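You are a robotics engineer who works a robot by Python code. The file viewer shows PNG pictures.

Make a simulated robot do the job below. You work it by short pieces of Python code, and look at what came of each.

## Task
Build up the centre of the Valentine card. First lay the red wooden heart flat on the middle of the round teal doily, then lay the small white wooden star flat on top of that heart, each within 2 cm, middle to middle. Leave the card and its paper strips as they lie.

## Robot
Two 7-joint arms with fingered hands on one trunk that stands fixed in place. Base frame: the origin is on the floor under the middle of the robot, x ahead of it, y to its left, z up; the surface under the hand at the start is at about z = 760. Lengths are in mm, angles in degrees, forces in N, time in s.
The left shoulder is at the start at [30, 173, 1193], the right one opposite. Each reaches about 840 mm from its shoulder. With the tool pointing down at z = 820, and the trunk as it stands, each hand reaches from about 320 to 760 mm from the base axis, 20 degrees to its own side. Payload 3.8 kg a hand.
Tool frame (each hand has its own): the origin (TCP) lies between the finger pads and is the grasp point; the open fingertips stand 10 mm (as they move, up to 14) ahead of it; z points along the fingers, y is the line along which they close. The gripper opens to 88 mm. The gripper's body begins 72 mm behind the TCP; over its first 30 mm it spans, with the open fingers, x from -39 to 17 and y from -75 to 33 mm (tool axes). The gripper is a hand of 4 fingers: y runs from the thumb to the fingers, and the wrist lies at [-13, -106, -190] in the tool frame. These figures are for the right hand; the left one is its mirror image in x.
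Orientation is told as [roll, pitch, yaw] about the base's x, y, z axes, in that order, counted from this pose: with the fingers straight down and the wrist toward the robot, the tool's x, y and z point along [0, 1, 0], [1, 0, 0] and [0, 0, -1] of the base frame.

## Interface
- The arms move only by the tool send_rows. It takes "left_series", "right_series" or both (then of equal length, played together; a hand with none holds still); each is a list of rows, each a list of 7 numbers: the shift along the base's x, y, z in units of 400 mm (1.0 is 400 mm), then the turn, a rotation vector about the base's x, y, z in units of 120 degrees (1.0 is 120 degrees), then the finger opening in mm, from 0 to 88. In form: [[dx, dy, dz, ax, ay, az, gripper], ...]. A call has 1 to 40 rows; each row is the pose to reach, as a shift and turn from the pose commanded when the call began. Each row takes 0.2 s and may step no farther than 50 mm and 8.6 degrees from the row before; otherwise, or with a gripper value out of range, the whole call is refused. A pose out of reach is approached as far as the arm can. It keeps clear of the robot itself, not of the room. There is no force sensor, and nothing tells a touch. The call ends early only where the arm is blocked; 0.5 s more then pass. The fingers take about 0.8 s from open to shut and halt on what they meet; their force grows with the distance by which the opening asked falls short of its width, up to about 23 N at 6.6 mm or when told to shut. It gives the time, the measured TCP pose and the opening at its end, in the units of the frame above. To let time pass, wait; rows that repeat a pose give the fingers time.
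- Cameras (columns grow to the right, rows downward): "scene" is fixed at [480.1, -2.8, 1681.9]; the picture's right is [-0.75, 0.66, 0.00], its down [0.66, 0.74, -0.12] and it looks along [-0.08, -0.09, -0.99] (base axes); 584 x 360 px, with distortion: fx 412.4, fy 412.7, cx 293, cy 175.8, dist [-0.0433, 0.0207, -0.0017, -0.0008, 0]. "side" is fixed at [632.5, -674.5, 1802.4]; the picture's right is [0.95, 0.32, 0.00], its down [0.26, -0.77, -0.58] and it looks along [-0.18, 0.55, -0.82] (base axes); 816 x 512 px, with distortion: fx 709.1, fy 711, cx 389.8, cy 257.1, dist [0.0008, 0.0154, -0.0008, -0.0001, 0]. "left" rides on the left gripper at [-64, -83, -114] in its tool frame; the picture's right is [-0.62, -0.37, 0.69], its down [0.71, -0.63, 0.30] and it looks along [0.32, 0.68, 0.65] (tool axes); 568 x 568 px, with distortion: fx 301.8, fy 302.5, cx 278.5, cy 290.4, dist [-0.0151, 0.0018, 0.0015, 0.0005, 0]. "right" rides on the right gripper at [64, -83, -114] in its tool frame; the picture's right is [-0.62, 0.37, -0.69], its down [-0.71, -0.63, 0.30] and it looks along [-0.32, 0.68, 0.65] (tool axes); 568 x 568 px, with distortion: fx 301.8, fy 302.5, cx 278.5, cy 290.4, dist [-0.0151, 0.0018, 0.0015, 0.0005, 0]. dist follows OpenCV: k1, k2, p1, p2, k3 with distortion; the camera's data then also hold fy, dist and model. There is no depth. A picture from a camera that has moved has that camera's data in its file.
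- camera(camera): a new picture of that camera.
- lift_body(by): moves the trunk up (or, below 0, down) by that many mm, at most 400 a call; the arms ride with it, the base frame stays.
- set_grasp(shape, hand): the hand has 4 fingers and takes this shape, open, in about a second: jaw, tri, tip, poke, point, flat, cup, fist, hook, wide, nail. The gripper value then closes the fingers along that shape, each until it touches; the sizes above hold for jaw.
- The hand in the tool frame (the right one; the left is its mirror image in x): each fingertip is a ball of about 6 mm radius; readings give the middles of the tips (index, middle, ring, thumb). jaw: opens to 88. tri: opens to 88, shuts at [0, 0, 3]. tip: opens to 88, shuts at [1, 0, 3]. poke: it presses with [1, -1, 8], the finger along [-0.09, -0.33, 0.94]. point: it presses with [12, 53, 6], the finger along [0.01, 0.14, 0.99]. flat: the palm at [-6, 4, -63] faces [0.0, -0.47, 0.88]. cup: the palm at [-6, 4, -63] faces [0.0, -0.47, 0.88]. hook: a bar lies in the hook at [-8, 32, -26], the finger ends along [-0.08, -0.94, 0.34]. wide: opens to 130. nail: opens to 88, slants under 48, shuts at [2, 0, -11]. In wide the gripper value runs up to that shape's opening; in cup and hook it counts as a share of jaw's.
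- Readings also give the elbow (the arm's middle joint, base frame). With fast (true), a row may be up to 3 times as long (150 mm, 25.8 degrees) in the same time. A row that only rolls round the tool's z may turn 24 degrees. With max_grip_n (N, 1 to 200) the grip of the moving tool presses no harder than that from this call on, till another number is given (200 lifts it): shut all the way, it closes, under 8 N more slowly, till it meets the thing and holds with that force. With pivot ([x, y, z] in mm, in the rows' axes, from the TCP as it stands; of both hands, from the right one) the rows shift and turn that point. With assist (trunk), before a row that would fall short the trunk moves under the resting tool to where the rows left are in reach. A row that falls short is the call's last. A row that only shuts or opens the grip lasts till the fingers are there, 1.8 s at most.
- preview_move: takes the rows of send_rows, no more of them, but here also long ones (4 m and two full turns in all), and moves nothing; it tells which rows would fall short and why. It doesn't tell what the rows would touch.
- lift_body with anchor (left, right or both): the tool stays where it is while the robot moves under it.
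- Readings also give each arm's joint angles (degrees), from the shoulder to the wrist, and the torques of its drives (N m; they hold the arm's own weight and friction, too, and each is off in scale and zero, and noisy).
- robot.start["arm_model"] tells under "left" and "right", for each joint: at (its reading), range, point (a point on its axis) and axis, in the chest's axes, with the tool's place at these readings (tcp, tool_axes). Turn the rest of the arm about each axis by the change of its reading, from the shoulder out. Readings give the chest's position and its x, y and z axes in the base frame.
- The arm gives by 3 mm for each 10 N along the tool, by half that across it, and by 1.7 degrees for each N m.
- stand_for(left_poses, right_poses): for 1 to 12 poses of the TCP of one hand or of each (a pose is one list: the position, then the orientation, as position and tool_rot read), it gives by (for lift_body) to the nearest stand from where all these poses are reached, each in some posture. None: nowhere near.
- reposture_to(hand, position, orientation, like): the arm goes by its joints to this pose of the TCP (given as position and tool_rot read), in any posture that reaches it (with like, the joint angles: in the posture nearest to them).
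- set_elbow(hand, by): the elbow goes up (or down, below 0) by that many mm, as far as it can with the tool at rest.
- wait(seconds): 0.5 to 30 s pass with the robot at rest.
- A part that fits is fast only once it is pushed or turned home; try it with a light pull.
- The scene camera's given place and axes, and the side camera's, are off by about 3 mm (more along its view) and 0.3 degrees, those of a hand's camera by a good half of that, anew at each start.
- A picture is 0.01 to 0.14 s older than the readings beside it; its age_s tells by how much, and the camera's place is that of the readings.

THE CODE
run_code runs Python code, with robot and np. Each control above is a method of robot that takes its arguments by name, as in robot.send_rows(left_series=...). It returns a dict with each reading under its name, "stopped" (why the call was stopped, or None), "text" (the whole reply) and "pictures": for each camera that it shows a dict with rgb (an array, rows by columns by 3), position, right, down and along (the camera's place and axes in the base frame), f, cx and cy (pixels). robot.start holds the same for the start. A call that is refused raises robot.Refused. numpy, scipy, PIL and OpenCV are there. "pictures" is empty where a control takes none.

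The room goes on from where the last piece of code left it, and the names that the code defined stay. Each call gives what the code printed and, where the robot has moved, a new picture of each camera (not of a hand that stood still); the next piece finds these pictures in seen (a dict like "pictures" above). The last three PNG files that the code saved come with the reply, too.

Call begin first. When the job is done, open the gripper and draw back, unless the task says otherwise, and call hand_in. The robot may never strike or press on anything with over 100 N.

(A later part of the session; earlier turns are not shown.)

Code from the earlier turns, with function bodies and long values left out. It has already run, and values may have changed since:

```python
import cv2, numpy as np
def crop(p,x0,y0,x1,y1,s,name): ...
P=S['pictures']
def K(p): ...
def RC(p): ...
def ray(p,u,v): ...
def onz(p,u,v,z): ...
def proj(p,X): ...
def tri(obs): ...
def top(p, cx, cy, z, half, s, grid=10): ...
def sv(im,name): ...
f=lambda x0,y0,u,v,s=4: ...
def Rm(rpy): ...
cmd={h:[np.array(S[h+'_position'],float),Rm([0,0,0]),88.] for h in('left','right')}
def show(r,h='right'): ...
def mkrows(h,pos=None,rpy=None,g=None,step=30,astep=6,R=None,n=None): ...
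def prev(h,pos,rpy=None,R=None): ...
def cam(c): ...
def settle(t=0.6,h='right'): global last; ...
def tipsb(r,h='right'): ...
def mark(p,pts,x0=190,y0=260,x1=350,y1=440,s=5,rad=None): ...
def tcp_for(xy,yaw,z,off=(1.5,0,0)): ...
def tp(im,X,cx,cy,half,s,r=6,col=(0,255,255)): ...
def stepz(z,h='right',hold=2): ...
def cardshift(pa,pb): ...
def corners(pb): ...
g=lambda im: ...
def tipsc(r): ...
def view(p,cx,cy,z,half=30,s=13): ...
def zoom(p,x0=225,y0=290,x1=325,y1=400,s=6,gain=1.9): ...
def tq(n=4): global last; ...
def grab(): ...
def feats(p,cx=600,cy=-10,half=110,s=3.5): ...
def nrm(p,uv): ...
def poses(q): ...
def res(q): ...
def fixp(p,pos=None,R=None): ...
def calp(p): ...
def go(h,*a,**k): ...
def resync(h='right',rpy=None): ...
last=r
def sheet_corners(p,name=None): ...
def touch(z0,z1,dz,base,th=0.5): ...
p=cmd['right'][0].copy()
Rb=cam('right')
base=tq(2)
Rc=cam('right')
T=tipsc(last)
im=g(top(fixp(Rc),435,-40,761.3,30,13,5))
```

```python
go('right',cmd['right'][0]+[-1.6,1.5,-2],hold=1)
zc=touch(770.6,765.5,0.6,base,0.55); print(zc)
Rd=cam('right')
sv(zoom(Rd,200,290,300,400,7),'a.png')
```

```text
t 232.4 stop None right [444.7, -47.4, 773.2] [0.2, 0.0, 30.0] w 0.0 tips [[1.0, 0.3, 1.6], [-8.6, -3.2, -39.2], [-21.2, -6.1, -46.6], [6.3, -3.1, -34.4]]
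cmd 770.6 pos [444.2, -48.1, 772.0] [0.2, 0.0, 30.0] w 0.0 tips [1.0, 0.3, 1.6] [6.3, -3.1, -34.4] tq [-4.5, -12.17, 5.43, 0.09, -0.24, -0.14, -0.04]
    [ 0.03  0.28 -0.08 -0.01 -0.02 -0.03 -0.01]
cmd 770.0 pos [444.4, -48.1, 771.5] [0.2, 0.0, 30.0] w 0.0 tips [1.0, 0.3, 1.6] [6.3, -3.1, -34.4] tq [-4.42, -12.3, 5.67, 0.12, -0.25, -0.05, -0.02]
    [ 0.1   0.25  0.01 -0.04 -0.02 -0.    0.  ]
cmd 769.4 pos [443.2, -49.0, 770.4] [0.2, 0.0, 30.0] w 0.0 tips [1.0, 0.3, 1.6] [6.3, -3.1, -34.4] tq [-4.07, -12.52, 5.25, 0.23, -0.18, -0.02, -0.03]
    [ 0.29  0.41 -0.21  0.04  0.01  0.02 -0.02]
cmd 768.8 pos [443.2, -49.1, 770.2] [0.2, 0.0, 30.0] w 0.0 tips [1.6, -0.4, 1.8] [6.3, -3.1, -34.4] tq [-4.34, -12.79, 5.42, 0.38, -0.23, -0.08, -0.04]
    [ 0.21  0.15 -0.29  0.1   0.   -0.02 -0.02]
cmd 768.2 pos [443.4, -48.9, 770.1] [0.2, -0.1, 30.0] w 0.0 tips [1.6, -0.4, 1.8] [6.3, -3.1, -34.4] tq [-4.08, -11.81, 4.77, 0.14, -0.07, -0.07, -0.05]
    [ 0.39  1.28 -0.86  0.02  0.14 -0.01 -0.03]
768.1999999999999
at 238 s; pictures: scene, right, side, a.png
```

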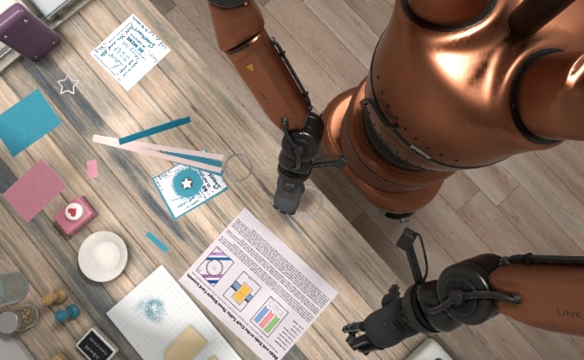

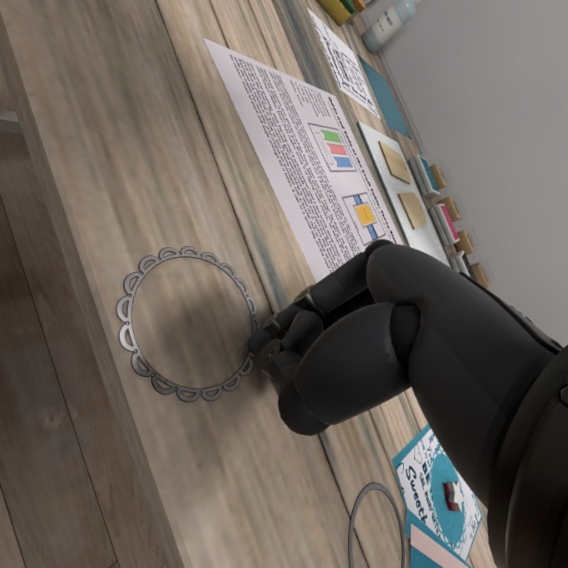

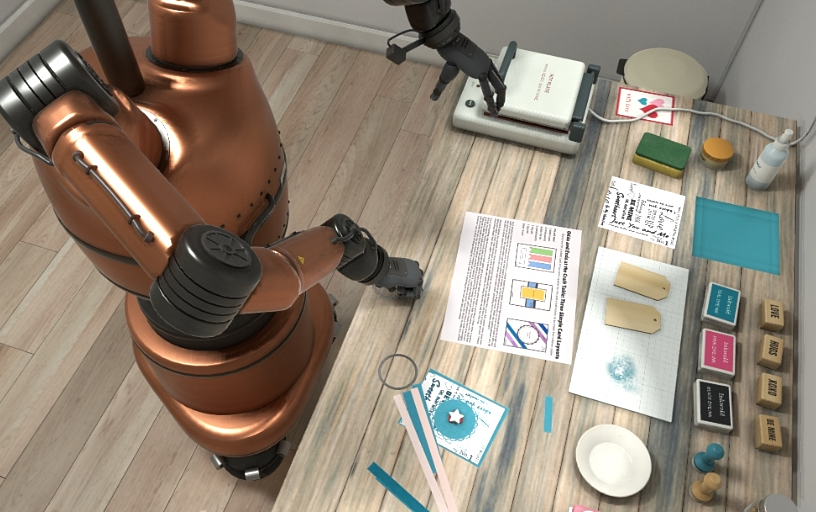

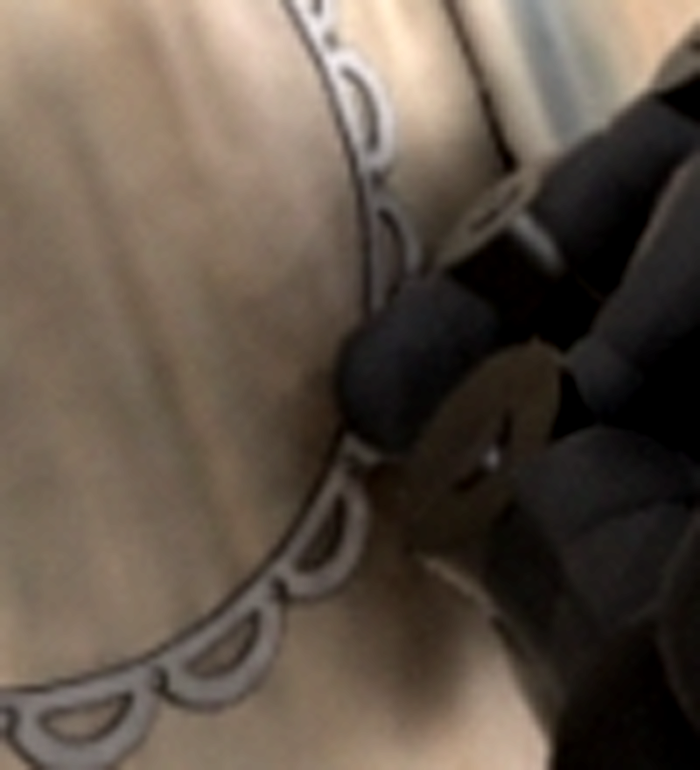

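```python
ring0=cmd['right'][0].copy()
go('right',ring0+[10,-9.6,0.2],step=2,hold=2); print(np.round(np.array(last['right_joint torques'])-base,2))
Re=cam('right')
sv(g(top(fixp(Re),460,-60,760.5,90,5,10)),'a.png')
```

```text
t 240.1 stop None right [453.5, -59.2, 769.7] [0.3, 0.0, 30.0] w 0.0 tips [[1.7, -0.9, 2.1], [-8.6, -3.2, -39.2], [-21.2, -6.1, -46.6], [6.3, -3.1, -34.4]]
[ 0.41  0.17 -0.7  -0.22  0.08  0.06 -0.03]
at 240 s; pictures: scene, right, side, a.png
```

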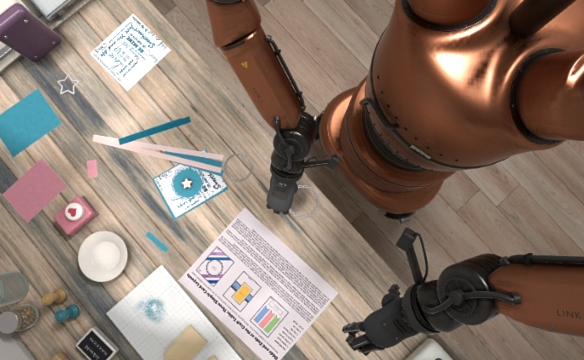

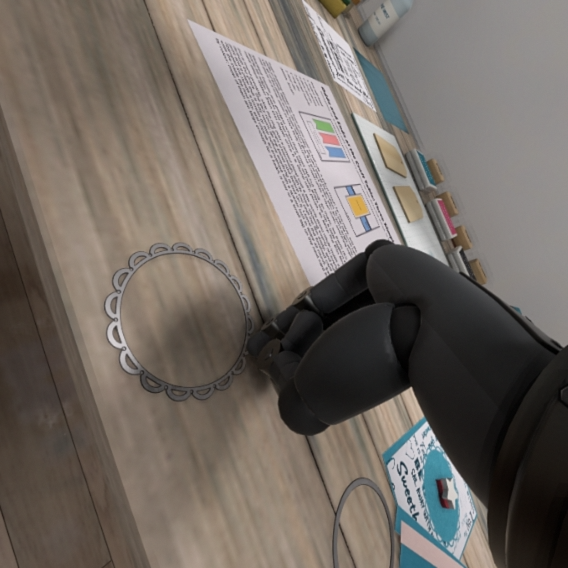

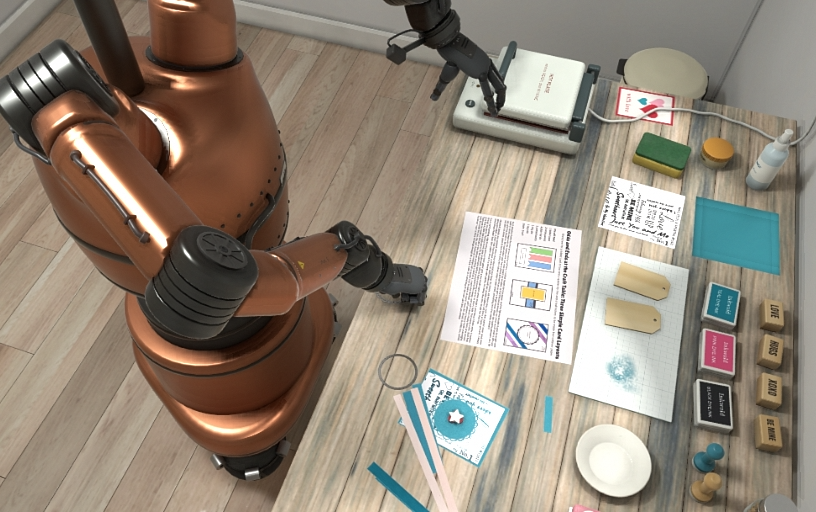

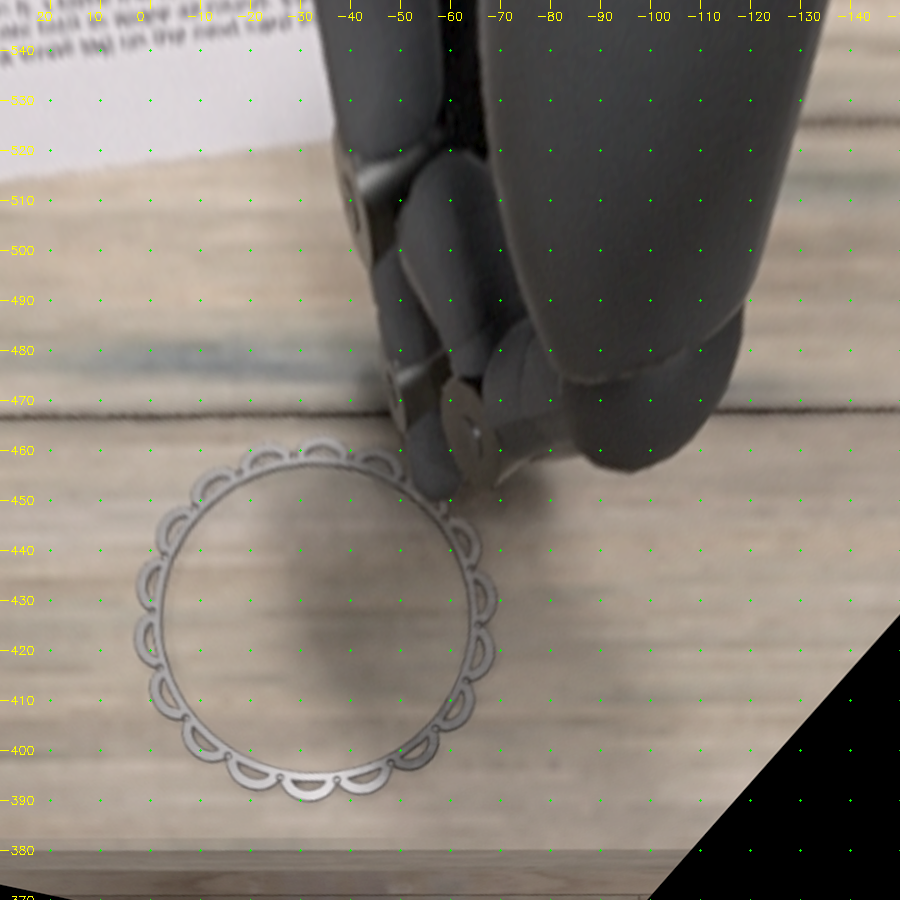

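```python
p=cmd['right'][0].copy()
go('right',[p[0],p[1],773],step=2,hold=1)
def ringfit(p,c0,z=761.0):
    s=6; half=48
    im=cv2.cvtColor(top(p,c0[0],c0[1],z,half,s,0),cv2.COLOR_RGB2GRAY).astype(np.float32)
    gx=cv2.Sobel(cv2.GaussianBlur(im,(0,0),1),cv2.CV_32F,1,0);gy=cv2.Sobel(cv2.GaussianBlur(im,(0,0),1),cv2.CV_32F,0,1)
    a=np.radians(np.arange(0,360,2.)); best=(0,None)
    for dx in np.arange(-12,12.1,.5):
        for dy in np.arange(-12,12.1,.5):
            r=np.round((half-dx-31.2*np.cos(a))*s).astype(int); c=np.round((half-dy-31.2*np.sin(a))*s).astype(int)
            v=np.minimum(np.abs(gy[r,c]*np.cos(a)+gx[r,c]*np.sin(a)),40).sum()
            if v>best[0]: best=(v,(c0[0]+dx,c0[1]+dy))
    return np.array(best[1])
Rf=cam('right'); rc=ringfit(fixp(Rf),(426,-33)); print(rc)
goal=np.array([486.,-90.]); u=(goal-rc)/np.linalg.norm(goal-rc)
go('right',tcp_for(rc+26.5*u,30,772,off=(1.4,-0.3,0)),step=5,hold=2)
base=tq(2)
zc=touch(769.2,765.5,0.5,base,0.5); print(zc)
p=cmd['right'][0].copy()
go('right',p+[*(14*u),0],step=2,hold=2); print(np.round(np.array(last['right_joint torques'])-base,2))
Rg=cam('right'); print(ringfit(fixp(Rg),rc+10*u))
sv(g(top(fixp(Rg),460,-60,760.5,90,5,10)),'a.png')
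```

```text
t 241.4 stop None right [455.3, -58.4, 772.1] [0.2, 0.0, 30.0] w 0.0 tips [[3.2, -0.1, 1.6], [-8.6, -3.2, -39.2], [-21.2, -6.1, -46.6], [6.3, -3.1, -34.4]]
[427. -32.]
t 242.3 stop None right [447.2, -51.7, 771.5] [0.3, 0.0, 30.0] w 0.0 tips [[2.1, 0.1, 2.3], [-8.6, -3.2, -39.2], [-21.2, -6.1, -46.6], [6.3, -3.1, -34.4]]
cmd 769.2 pos [447.1, -51.3, 768.4] [0.2, 0.0, 30.0] w 0.0 tips [2.1, 0.1, 2.3] [6.3, -3.1, -34.4] tq [-4.14, -12.48, 5.5, 0.1, -0.27, 0.03, -0.01]
    [ 0.31  0.27 -0.19  0.08 -0.01  0.03  0.01]
cmd 768.7 pos [447.3, -51.4, 768.0] [0.2, 0.0, 30.0] w 0.0 tips [2.1, 0.1, 2.3] [6.3, -3.1, -34.4] tq [-4.44, -12.6, 5.75, 0.19, -0.21, -0.08, -0.03]
    [ 0.2   0.32  0.02  0.16  0.02 -0.02  0.01]
cmd 768.2 pos [447.3, -51.4, 768.0] [0.2, 0.0, 30.0] w 0.0 tips [2.1, 0.1, 2.3] [6.3, -3.1, -34.4] tq [-4.31, -12.54, 5.56, 0.22, -0.22, -0.11, -0.05]
    [ 0.24  0.33 -0.11  0.14  0.01 -0.02  0.  ]
cmd 767.7 pos [447.1, -51.4, 768.0] [0.3, -0.1, 30.0] w 0.0 tips [2.1, 0.1, 2.3] [6.3, -3.1, -34.4] tq [-3.68, -12.49, 4.0, 0.12, 0.07, 0.13, -0.07]
    [ 0.93  0.64 -1.62 -0.09  0.27  0.17 -0.04]
767.7
t 249.8 stop None right [456.9, -60.7, 769.9] [0.3, 0.0, 30.0] w 0.0 tips [[2.0, -0.2, 2.4], [-8.6, -3.2, -39.2], [-21.2, -6.1, -46.6], [6.3, -3.1, -34.4]]
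[ 0.75 -0.02 -1.1  -1.01  0.19  0.29 -0.06]
[436.63124382 -42.01037528]
at 250 s; pictures: scene, side, a.png
```

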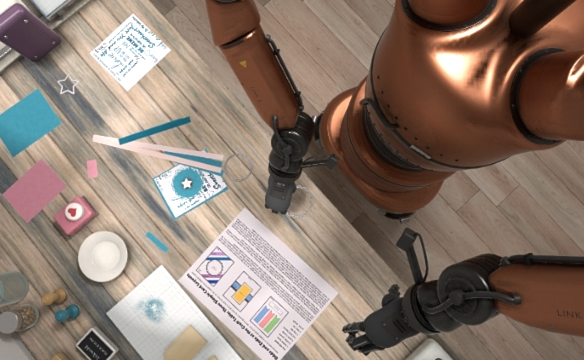

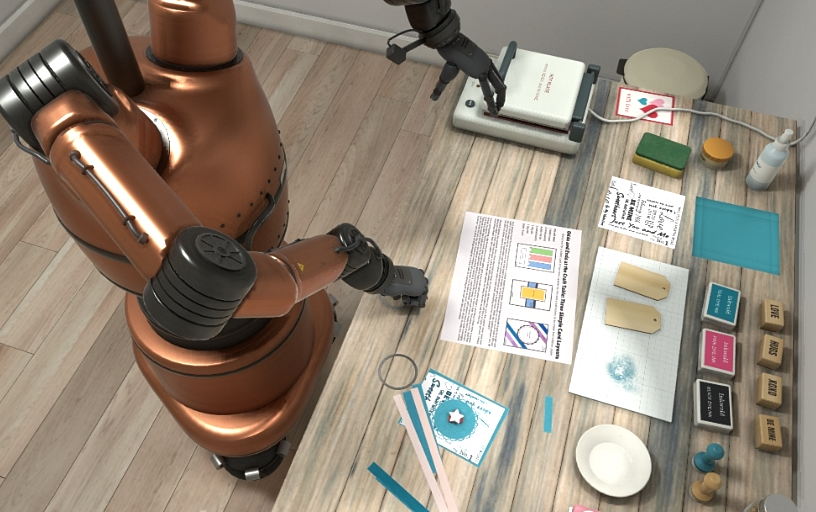

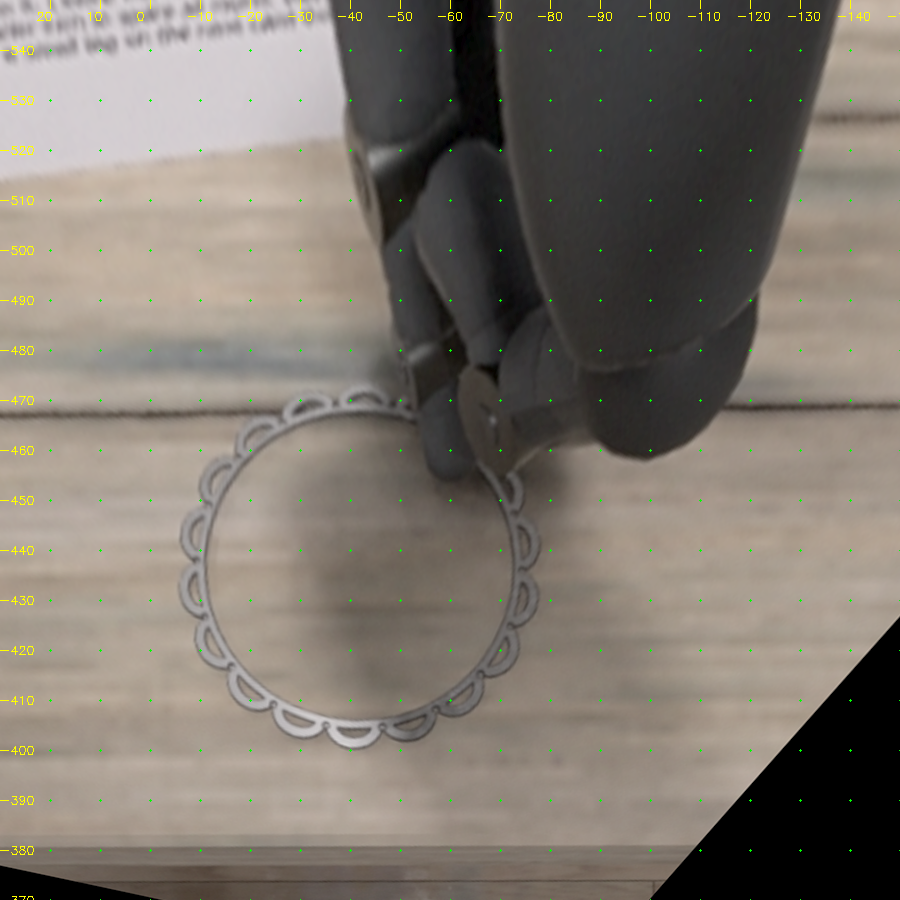

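```python
rc=ringfit(fixp(Rg),(436.6,-42))
for i in range(4):
    d=goal-rc; L=np.linalg.norm(d)
    if L<2: break
    s_=min(L,22); u=d/L
    go('right',cmd['right'][0]+[*(s_*u),0],step=2.5,hold=2)
    Rg=cam('right'); new=ringfit(fixp(Rg),rc+s_*u); print('ring',np.round(new,1),'moved',round(np.linalg.norm(new-rc),1),'of',round(s_,1),np.round(np.array(last['right_joint torques'])-base,2))
    ok=np.linalg.norm(new-rc-s_*u)<3.5; rc=new
    if not ok or s_==L: break
sv(g(top(fixp(Rg),490,-90,760.5,90,5,10)),'a.png')
```

```text
t 252.1 stop None right [473.8, -78.2, 767.0] [0.2, 0.0, 30.0] w 0.0 tips [[2.4, -4.3, -0.2], [-8.6, -3.2, -39.2], [-21.2, -6.1, -46.6], [6.3, -3.1, -34.4]]
ring [452.4 -55.3] moved 20.7 of 22 [ 0.22  0.35 -0.21 -0.29  0.02  0.01  0.  ]
t 254.4 stop None right [488.7, -93.0, 768.5] [0.3, -0.1, 30.0] w 0.0 tips [[1.9, 0.9, 2.8], [-8.6, -3.2, -39.2], [-21.2, -6.1, -46.6], [6.3, -3.1, -34.4]]
ring [469.2 -68.1] moved 21.1 of 22 [ 0.88  0.07 -1.11 -0.82  0.13  0.26 -0.03]
t 257.1 stop None right [502.0, -109.5, 766.0] [0.2, 0.0, 30.0] w 0.0 tips [[3.3, -6.6, -0.8], [-8.6, -3.2, -39.2], [-21.2, -6.1, -46.6], [6.3, -3.1, -34.4]]
ring [478.6 -87.6] moved 21.6 of 22 [ 0.37 -0.27 -0.28 -0.52  0.11 -0.11  0.02]
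at 257 s; pictures: scene, right, side, a.png
```

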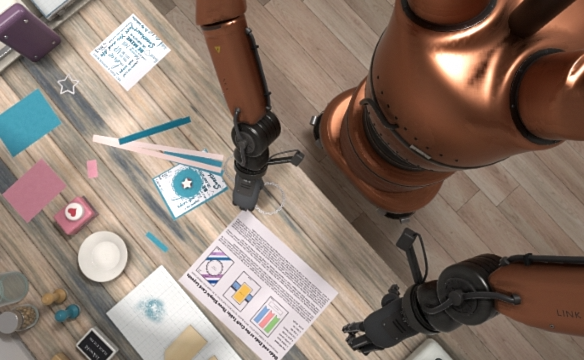

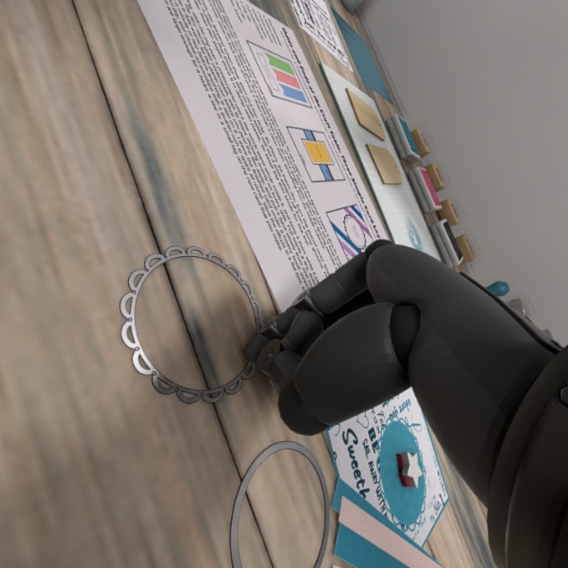

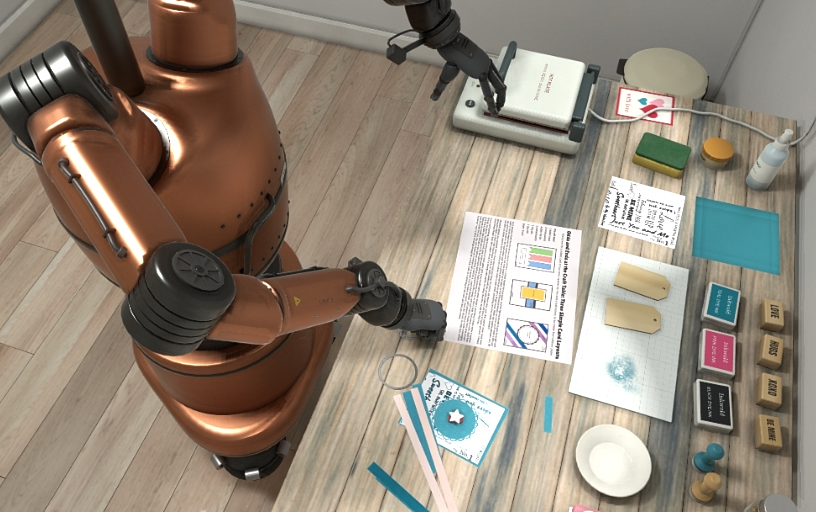

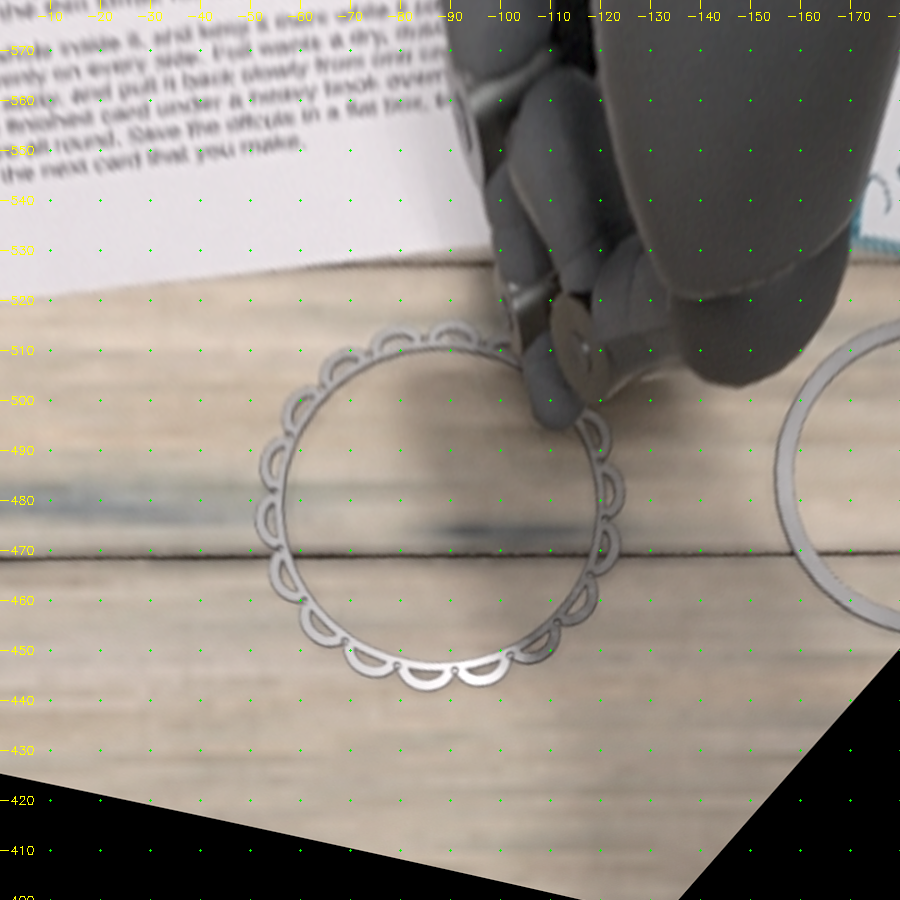

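```python
for i in range(3):
    settle(0.6); print(np.round(np.array(last['right_joint torques'])-base,2))
Rh=cam('right'); rc=ringfit(fixp(Rh),rc); print(rc,cmd['right'][0])
sv(np.hstack([zoom(Rg,200,290,320,400,6),zoom(Rh,200,290,320,400,6)]),'a.png')
```

```text
t 257.7 stop None right [502.0, -110.1, 768.0] [0.2, 0.0, 30.0] w 0.0 tips [[2.5, -3.7, 0.2], [-8.6, -3.2, -39.2], [-21.2, -6.1, -46.6], [6.3, -3.1, -34.4]]
[ 0.42 -0.22 -0.31 -0.69  0.1  -0.04 -0.01]
t 258.3 stop None right [502.0, -110.0, 768.4] [0.2, 0.0, 30.0] w 0.0 tips [[1.7, -2.5, 1.4], [-8.6, -3.2, -39.2], [-21.2, -6.1, -46.6], [6.3, -3.1, -34.4]]
[ 0.25 -0.25 -0.86 -0.55  0.15  0.04  0.01]
t 258.9 stop None right [502.3, -110.0, 767.8] [0.2, 0.0, 30.0] w 0.0 tips [[3.4, -4.8, 0.3], [-8.6, -3.2, -39.2], [-21.2, -6.1, -46.6], [6.3, -3.1, -34.4]]
[ 0.57  0.19 -0.83 -0.46  0.11 -0.06  0.  ]
[479.59700584 -88.07034959] [ 501.33835093 -110.02480505  767.7       ]
at 259 s; pictures: scene, side, a.png
```

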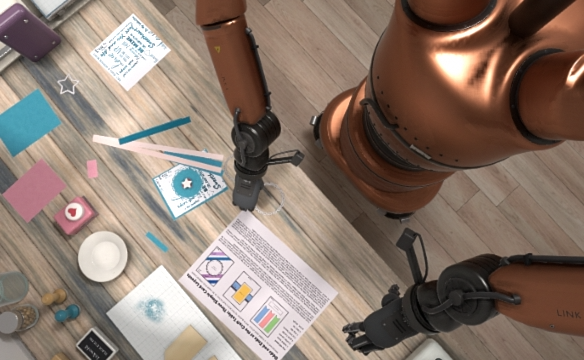

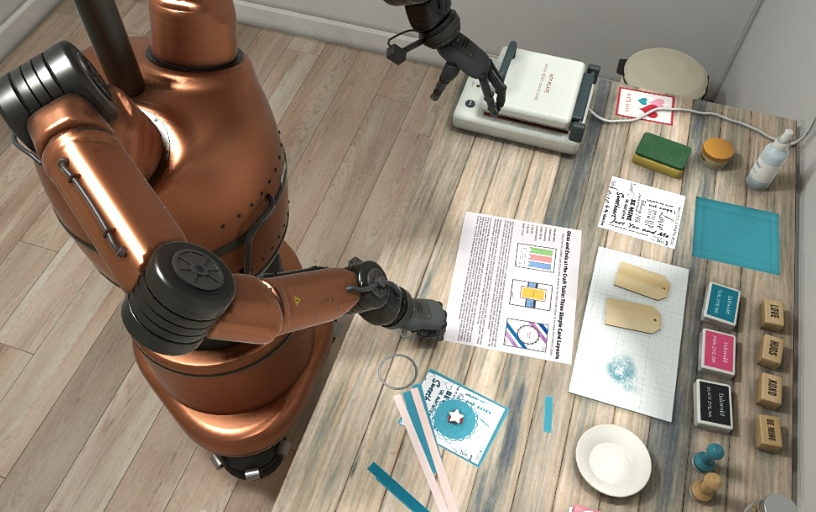

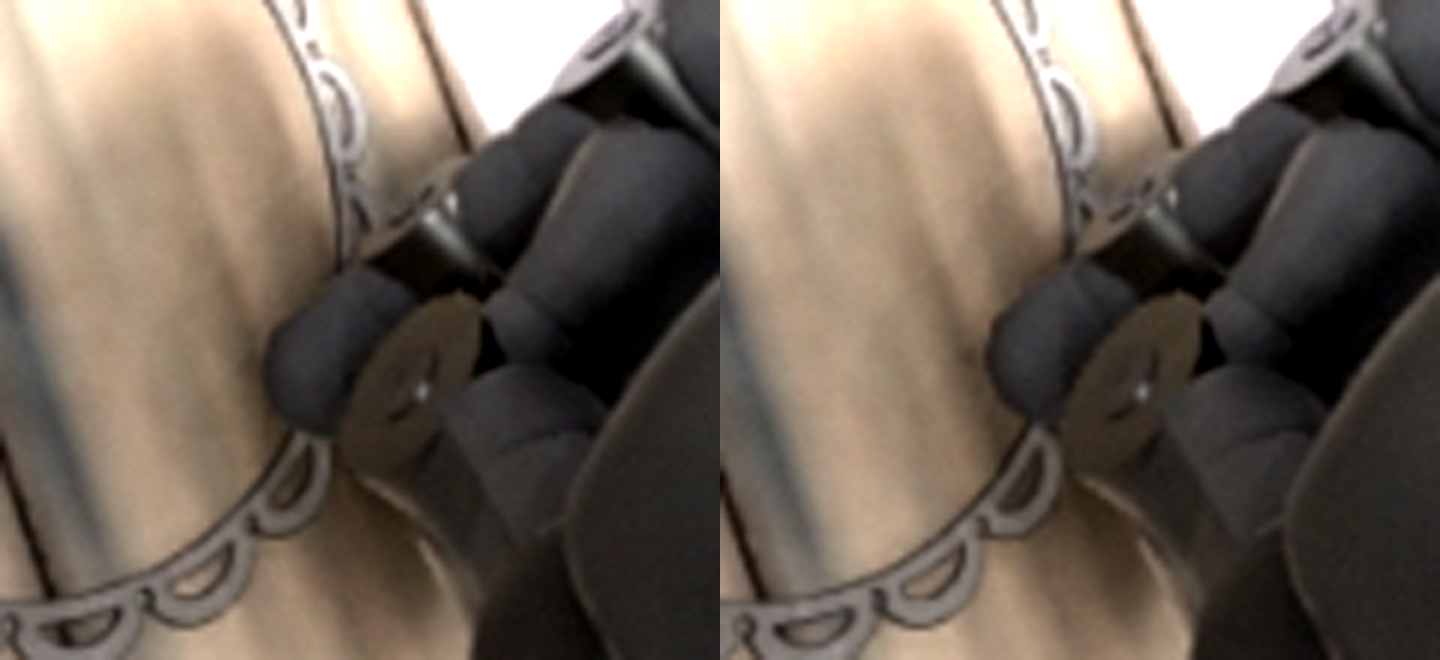

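```python
go('right',cmd['right'][0]+[5,-1,0],step=1.2,hold=3)
Rh=cam('right'); rc=ringfit(fixp(Rh),rc); print(rc)
go('right',cmd['right'][0]+[-4.5,-0.5,0.3],step=1.5,hold=2)
go('right',cmd['right'][0]+[0,0,3],step=0.5,hold=1)
go('right',cmd['right'][0]+[0,0,25],step=8)
go('right',[545,-95,815],[0,0,30],step=20,hold=2); settle()
Ri=cam('right'); rc=ringfit(fixp(Ri),rc); print(rc,np.linalg.norm(rc-[514.3,-89]))
sv(g(top(fixp(Ri),490,-90,760.5,90,5,10)),'a.png')
```

```text
t 260.5 stop None right [505.9, -110.2, 769.0] [0.2, -0.1, 30.0] w 0.0 tips [[2.2, -1.5, 2.2], [-8.6, -3.2, -39.2], [-21.2, -6.1, -46.6], [6.3, -3.1, -34.4]]
[486.59700584 -89.07034959]
t 261.8 stop None right [503.5, -111.7, 770.0] [0.2, -0.1, 30.0] w 0.0 tips [[0.5, 3.2, 2.6], [-8.6, -3.2, -39.2], [-21.2, -6.1, -46.6], [6.3, -3.1, -34.4]]
t 263.5 stop None right [501.8, -112.6, 770.7] [0.2, 0.0, 30.0] w 0.0 tips [[2.3, -0.2, 1.9], [-8.6, -3.2, -39.2], [-21.2, -6.1, -46.6], [6.3, -3.1, -34.4]]
t 264.8 stop None right [500.8, -112.0, 796.4] [0.2, 0.0, 30.0] w 0.0 tips [[2.2, -3.4, 1.2], [-8.6, -3.2, -39.2], [-21.2, -6.1, -46.6], [6.3, -3.1, -34.4]]
t 265.9 stop None right [544.3, -93.8, 815.6] [0.2, 0.0, 30.0] w 0.0 tips [[2.2, -3.4, 1.2], [-8.6, -3.2, -39.2], [-21.2, -6.1, -46.6], [6.3, -3.1, -34.4]]
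t 266.5 stop None right [544.1, -93.6, 815.5] [0.2, 0.0, 30.0] w 0.0 tips [[2.2, -3.4, 1.2], [-8.6, -3.2, -39.2], [-21.2, -6.1, -46.6], [6.3, -3.1, -34.4]]
[487.09700584 -89.07034959] 27.203085126283185
at 267 s; pictures: scene, right, side, a.png
```

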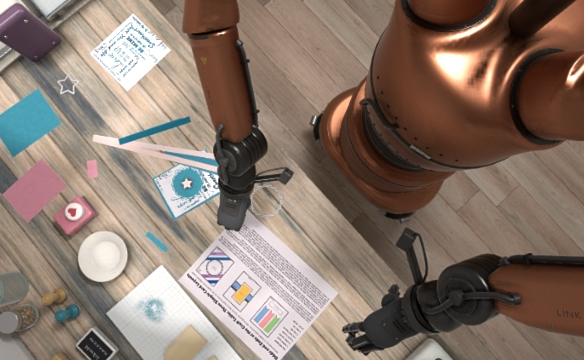

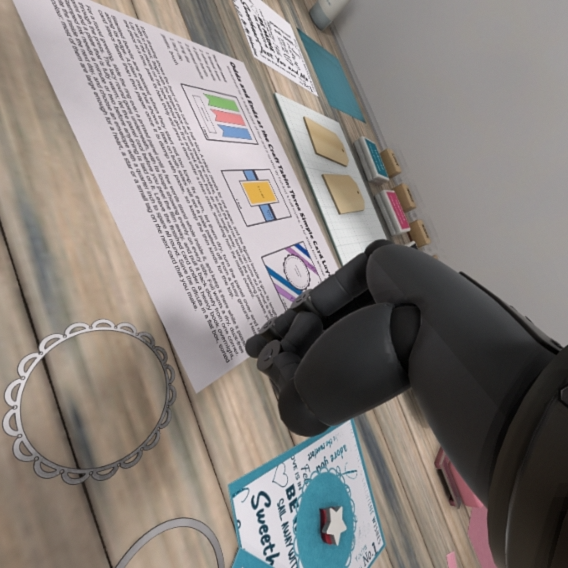

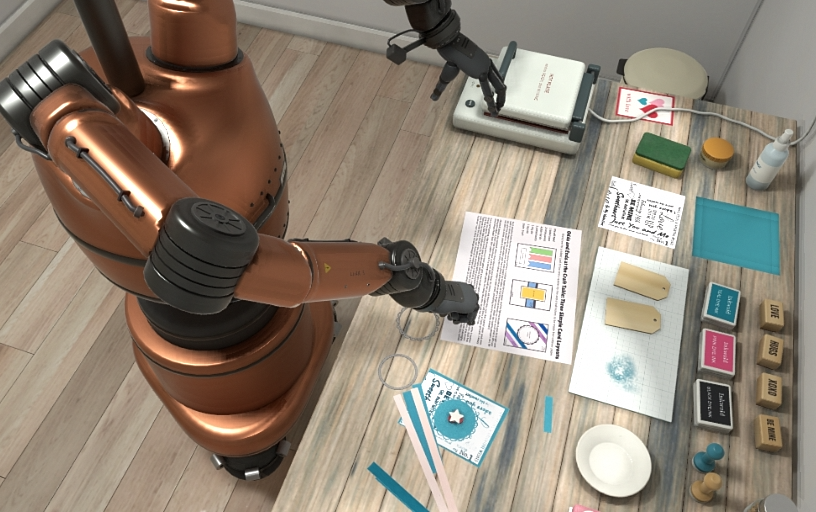

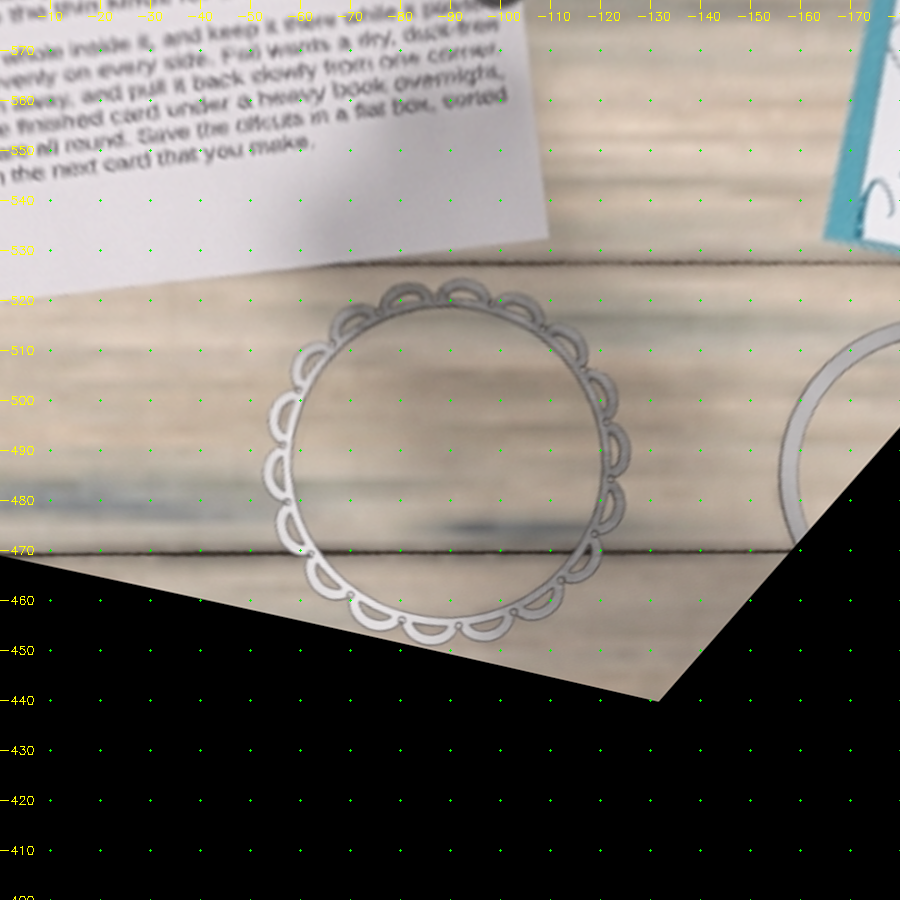

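```python
go('right',[570,-150,870],[0,0,20],step=20,hold=1)
r=robot.set_grasp(shape='jaw',hand='right'); last=r; cmd['right'][2]=88.
go('right',[615,-250,840],[0,0,20],g=88,step=20,hold=2); settle()
Fa=cam('right')
go('right',[560,-240,920],[0,0,10],step=25)
go('right',[493.7,-227.6,1006.9],[0,0,0],step=25,hold=2)
settle(3.0)
sdF=cam('side'); scF=cam('scene')
print('card dx,dy,dyaw',cardshift(P['side'],sdF))
sv(np.hstack([g(top(fixp(Fa,np.array([615,-250,840.]),Rm([0,0,20])),593,-235,762,44,9,10)),cv2.resize(Fa['rgb'][300:400,110:210],(792,792),interpolation=cv2.INTER_CUBIC)]),'a.png')
d1=np.abs(scF['rgb'].astype(int)-P['scene']['rgb']).max(2).clip(0,85).astype(np.uint8)*3
sv(np.vstack([np.hstack([cv2.resize(P['scene']['rgb'],None,fx=1.5,fy=1.5),cv2.resize(scF['rgb'],None,fx=1.5,fy=1.5)]),np.hstack([cv2.resize(np.dstack([d1]*3),None,fx=1.5,fy=1.5),cv2.resize(np.dstack([np.abs(sdF['rgb'].astype(int)-P['side']['rgb']).max(2).clip(0,85).astype(np.uint8)*3]*3),(876,540))])]),'b.png')
sv(np.hstack([top(P['side'],590,-290,761,150,3,50),top(sdF,590,-290,761,150,3,50)]),'c.png')
```

```text
t 267.9 stop None right [569.6, -151.5, 870.4] [0.1, -0.2, 20.0] w 0.0 tips [[2.2, -3.4, 1.2], [-8.6, -3.2, -39.2], [-21.2, -6.1, -46.6], [6.3, -3.1, -34.4]]
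t 270.7 stop None right [615.7, -251.3, 839.5] [0.1, -0.2, 20.0] w 85.4 tips [[5.1, 49.3, 1.9], [-8.7, 49.7, 3.3], [-23.3, 50.8, 0.2], [-0.2, -49.9, 0.9]]
t 271.3 stop None right [615.7, -251.1, 839.3] [0.0, -0.1, 20.0] w 85.4 tips [[5.1, 49.3, 1.9], [-8.7, 49.7, 3.3], [-23.3, 50.8, 0.2], [-0.2, -49.9, 0.9]]
t 272.6 stop None right [560.0, -241.4, 919.3] [-0.2, -0.2, 10.2] w 85.4 tips [[5.1, 49.3, 1.9], [-8.7, 49.7, 3.3], [-22.8, 50.8, -0.2], [-0.2, -49.9, 0.9]]
t 274.1 stop None right [494.8, -226.5, 1006.3] [-0.2, -0.1, 0.0] w 85.4 tips [[5.1, 49.3, 1.9], [-8.7, 49.7, 3.3], [-22.8, 50.8, -0.2], [-0.2, -49.9, 0.9]]
t 277.1 stop None right [494.7, -226.4, 1006.3] [-0.2, -0.1, 0.0] w 85.4 tips [[5.1, 49.3, 1.9], [-8.7, 49.7, 3.3], [-22.8, 50.8, -0.2], [-0.2, -49.9, 0.9]]
card dx,dy,dyaw (array([-1.34,  1.22, -1.69]), np.float64(14.8))
at 277 s; pictures: scene, right, side, a.png, b.png, c.png
```

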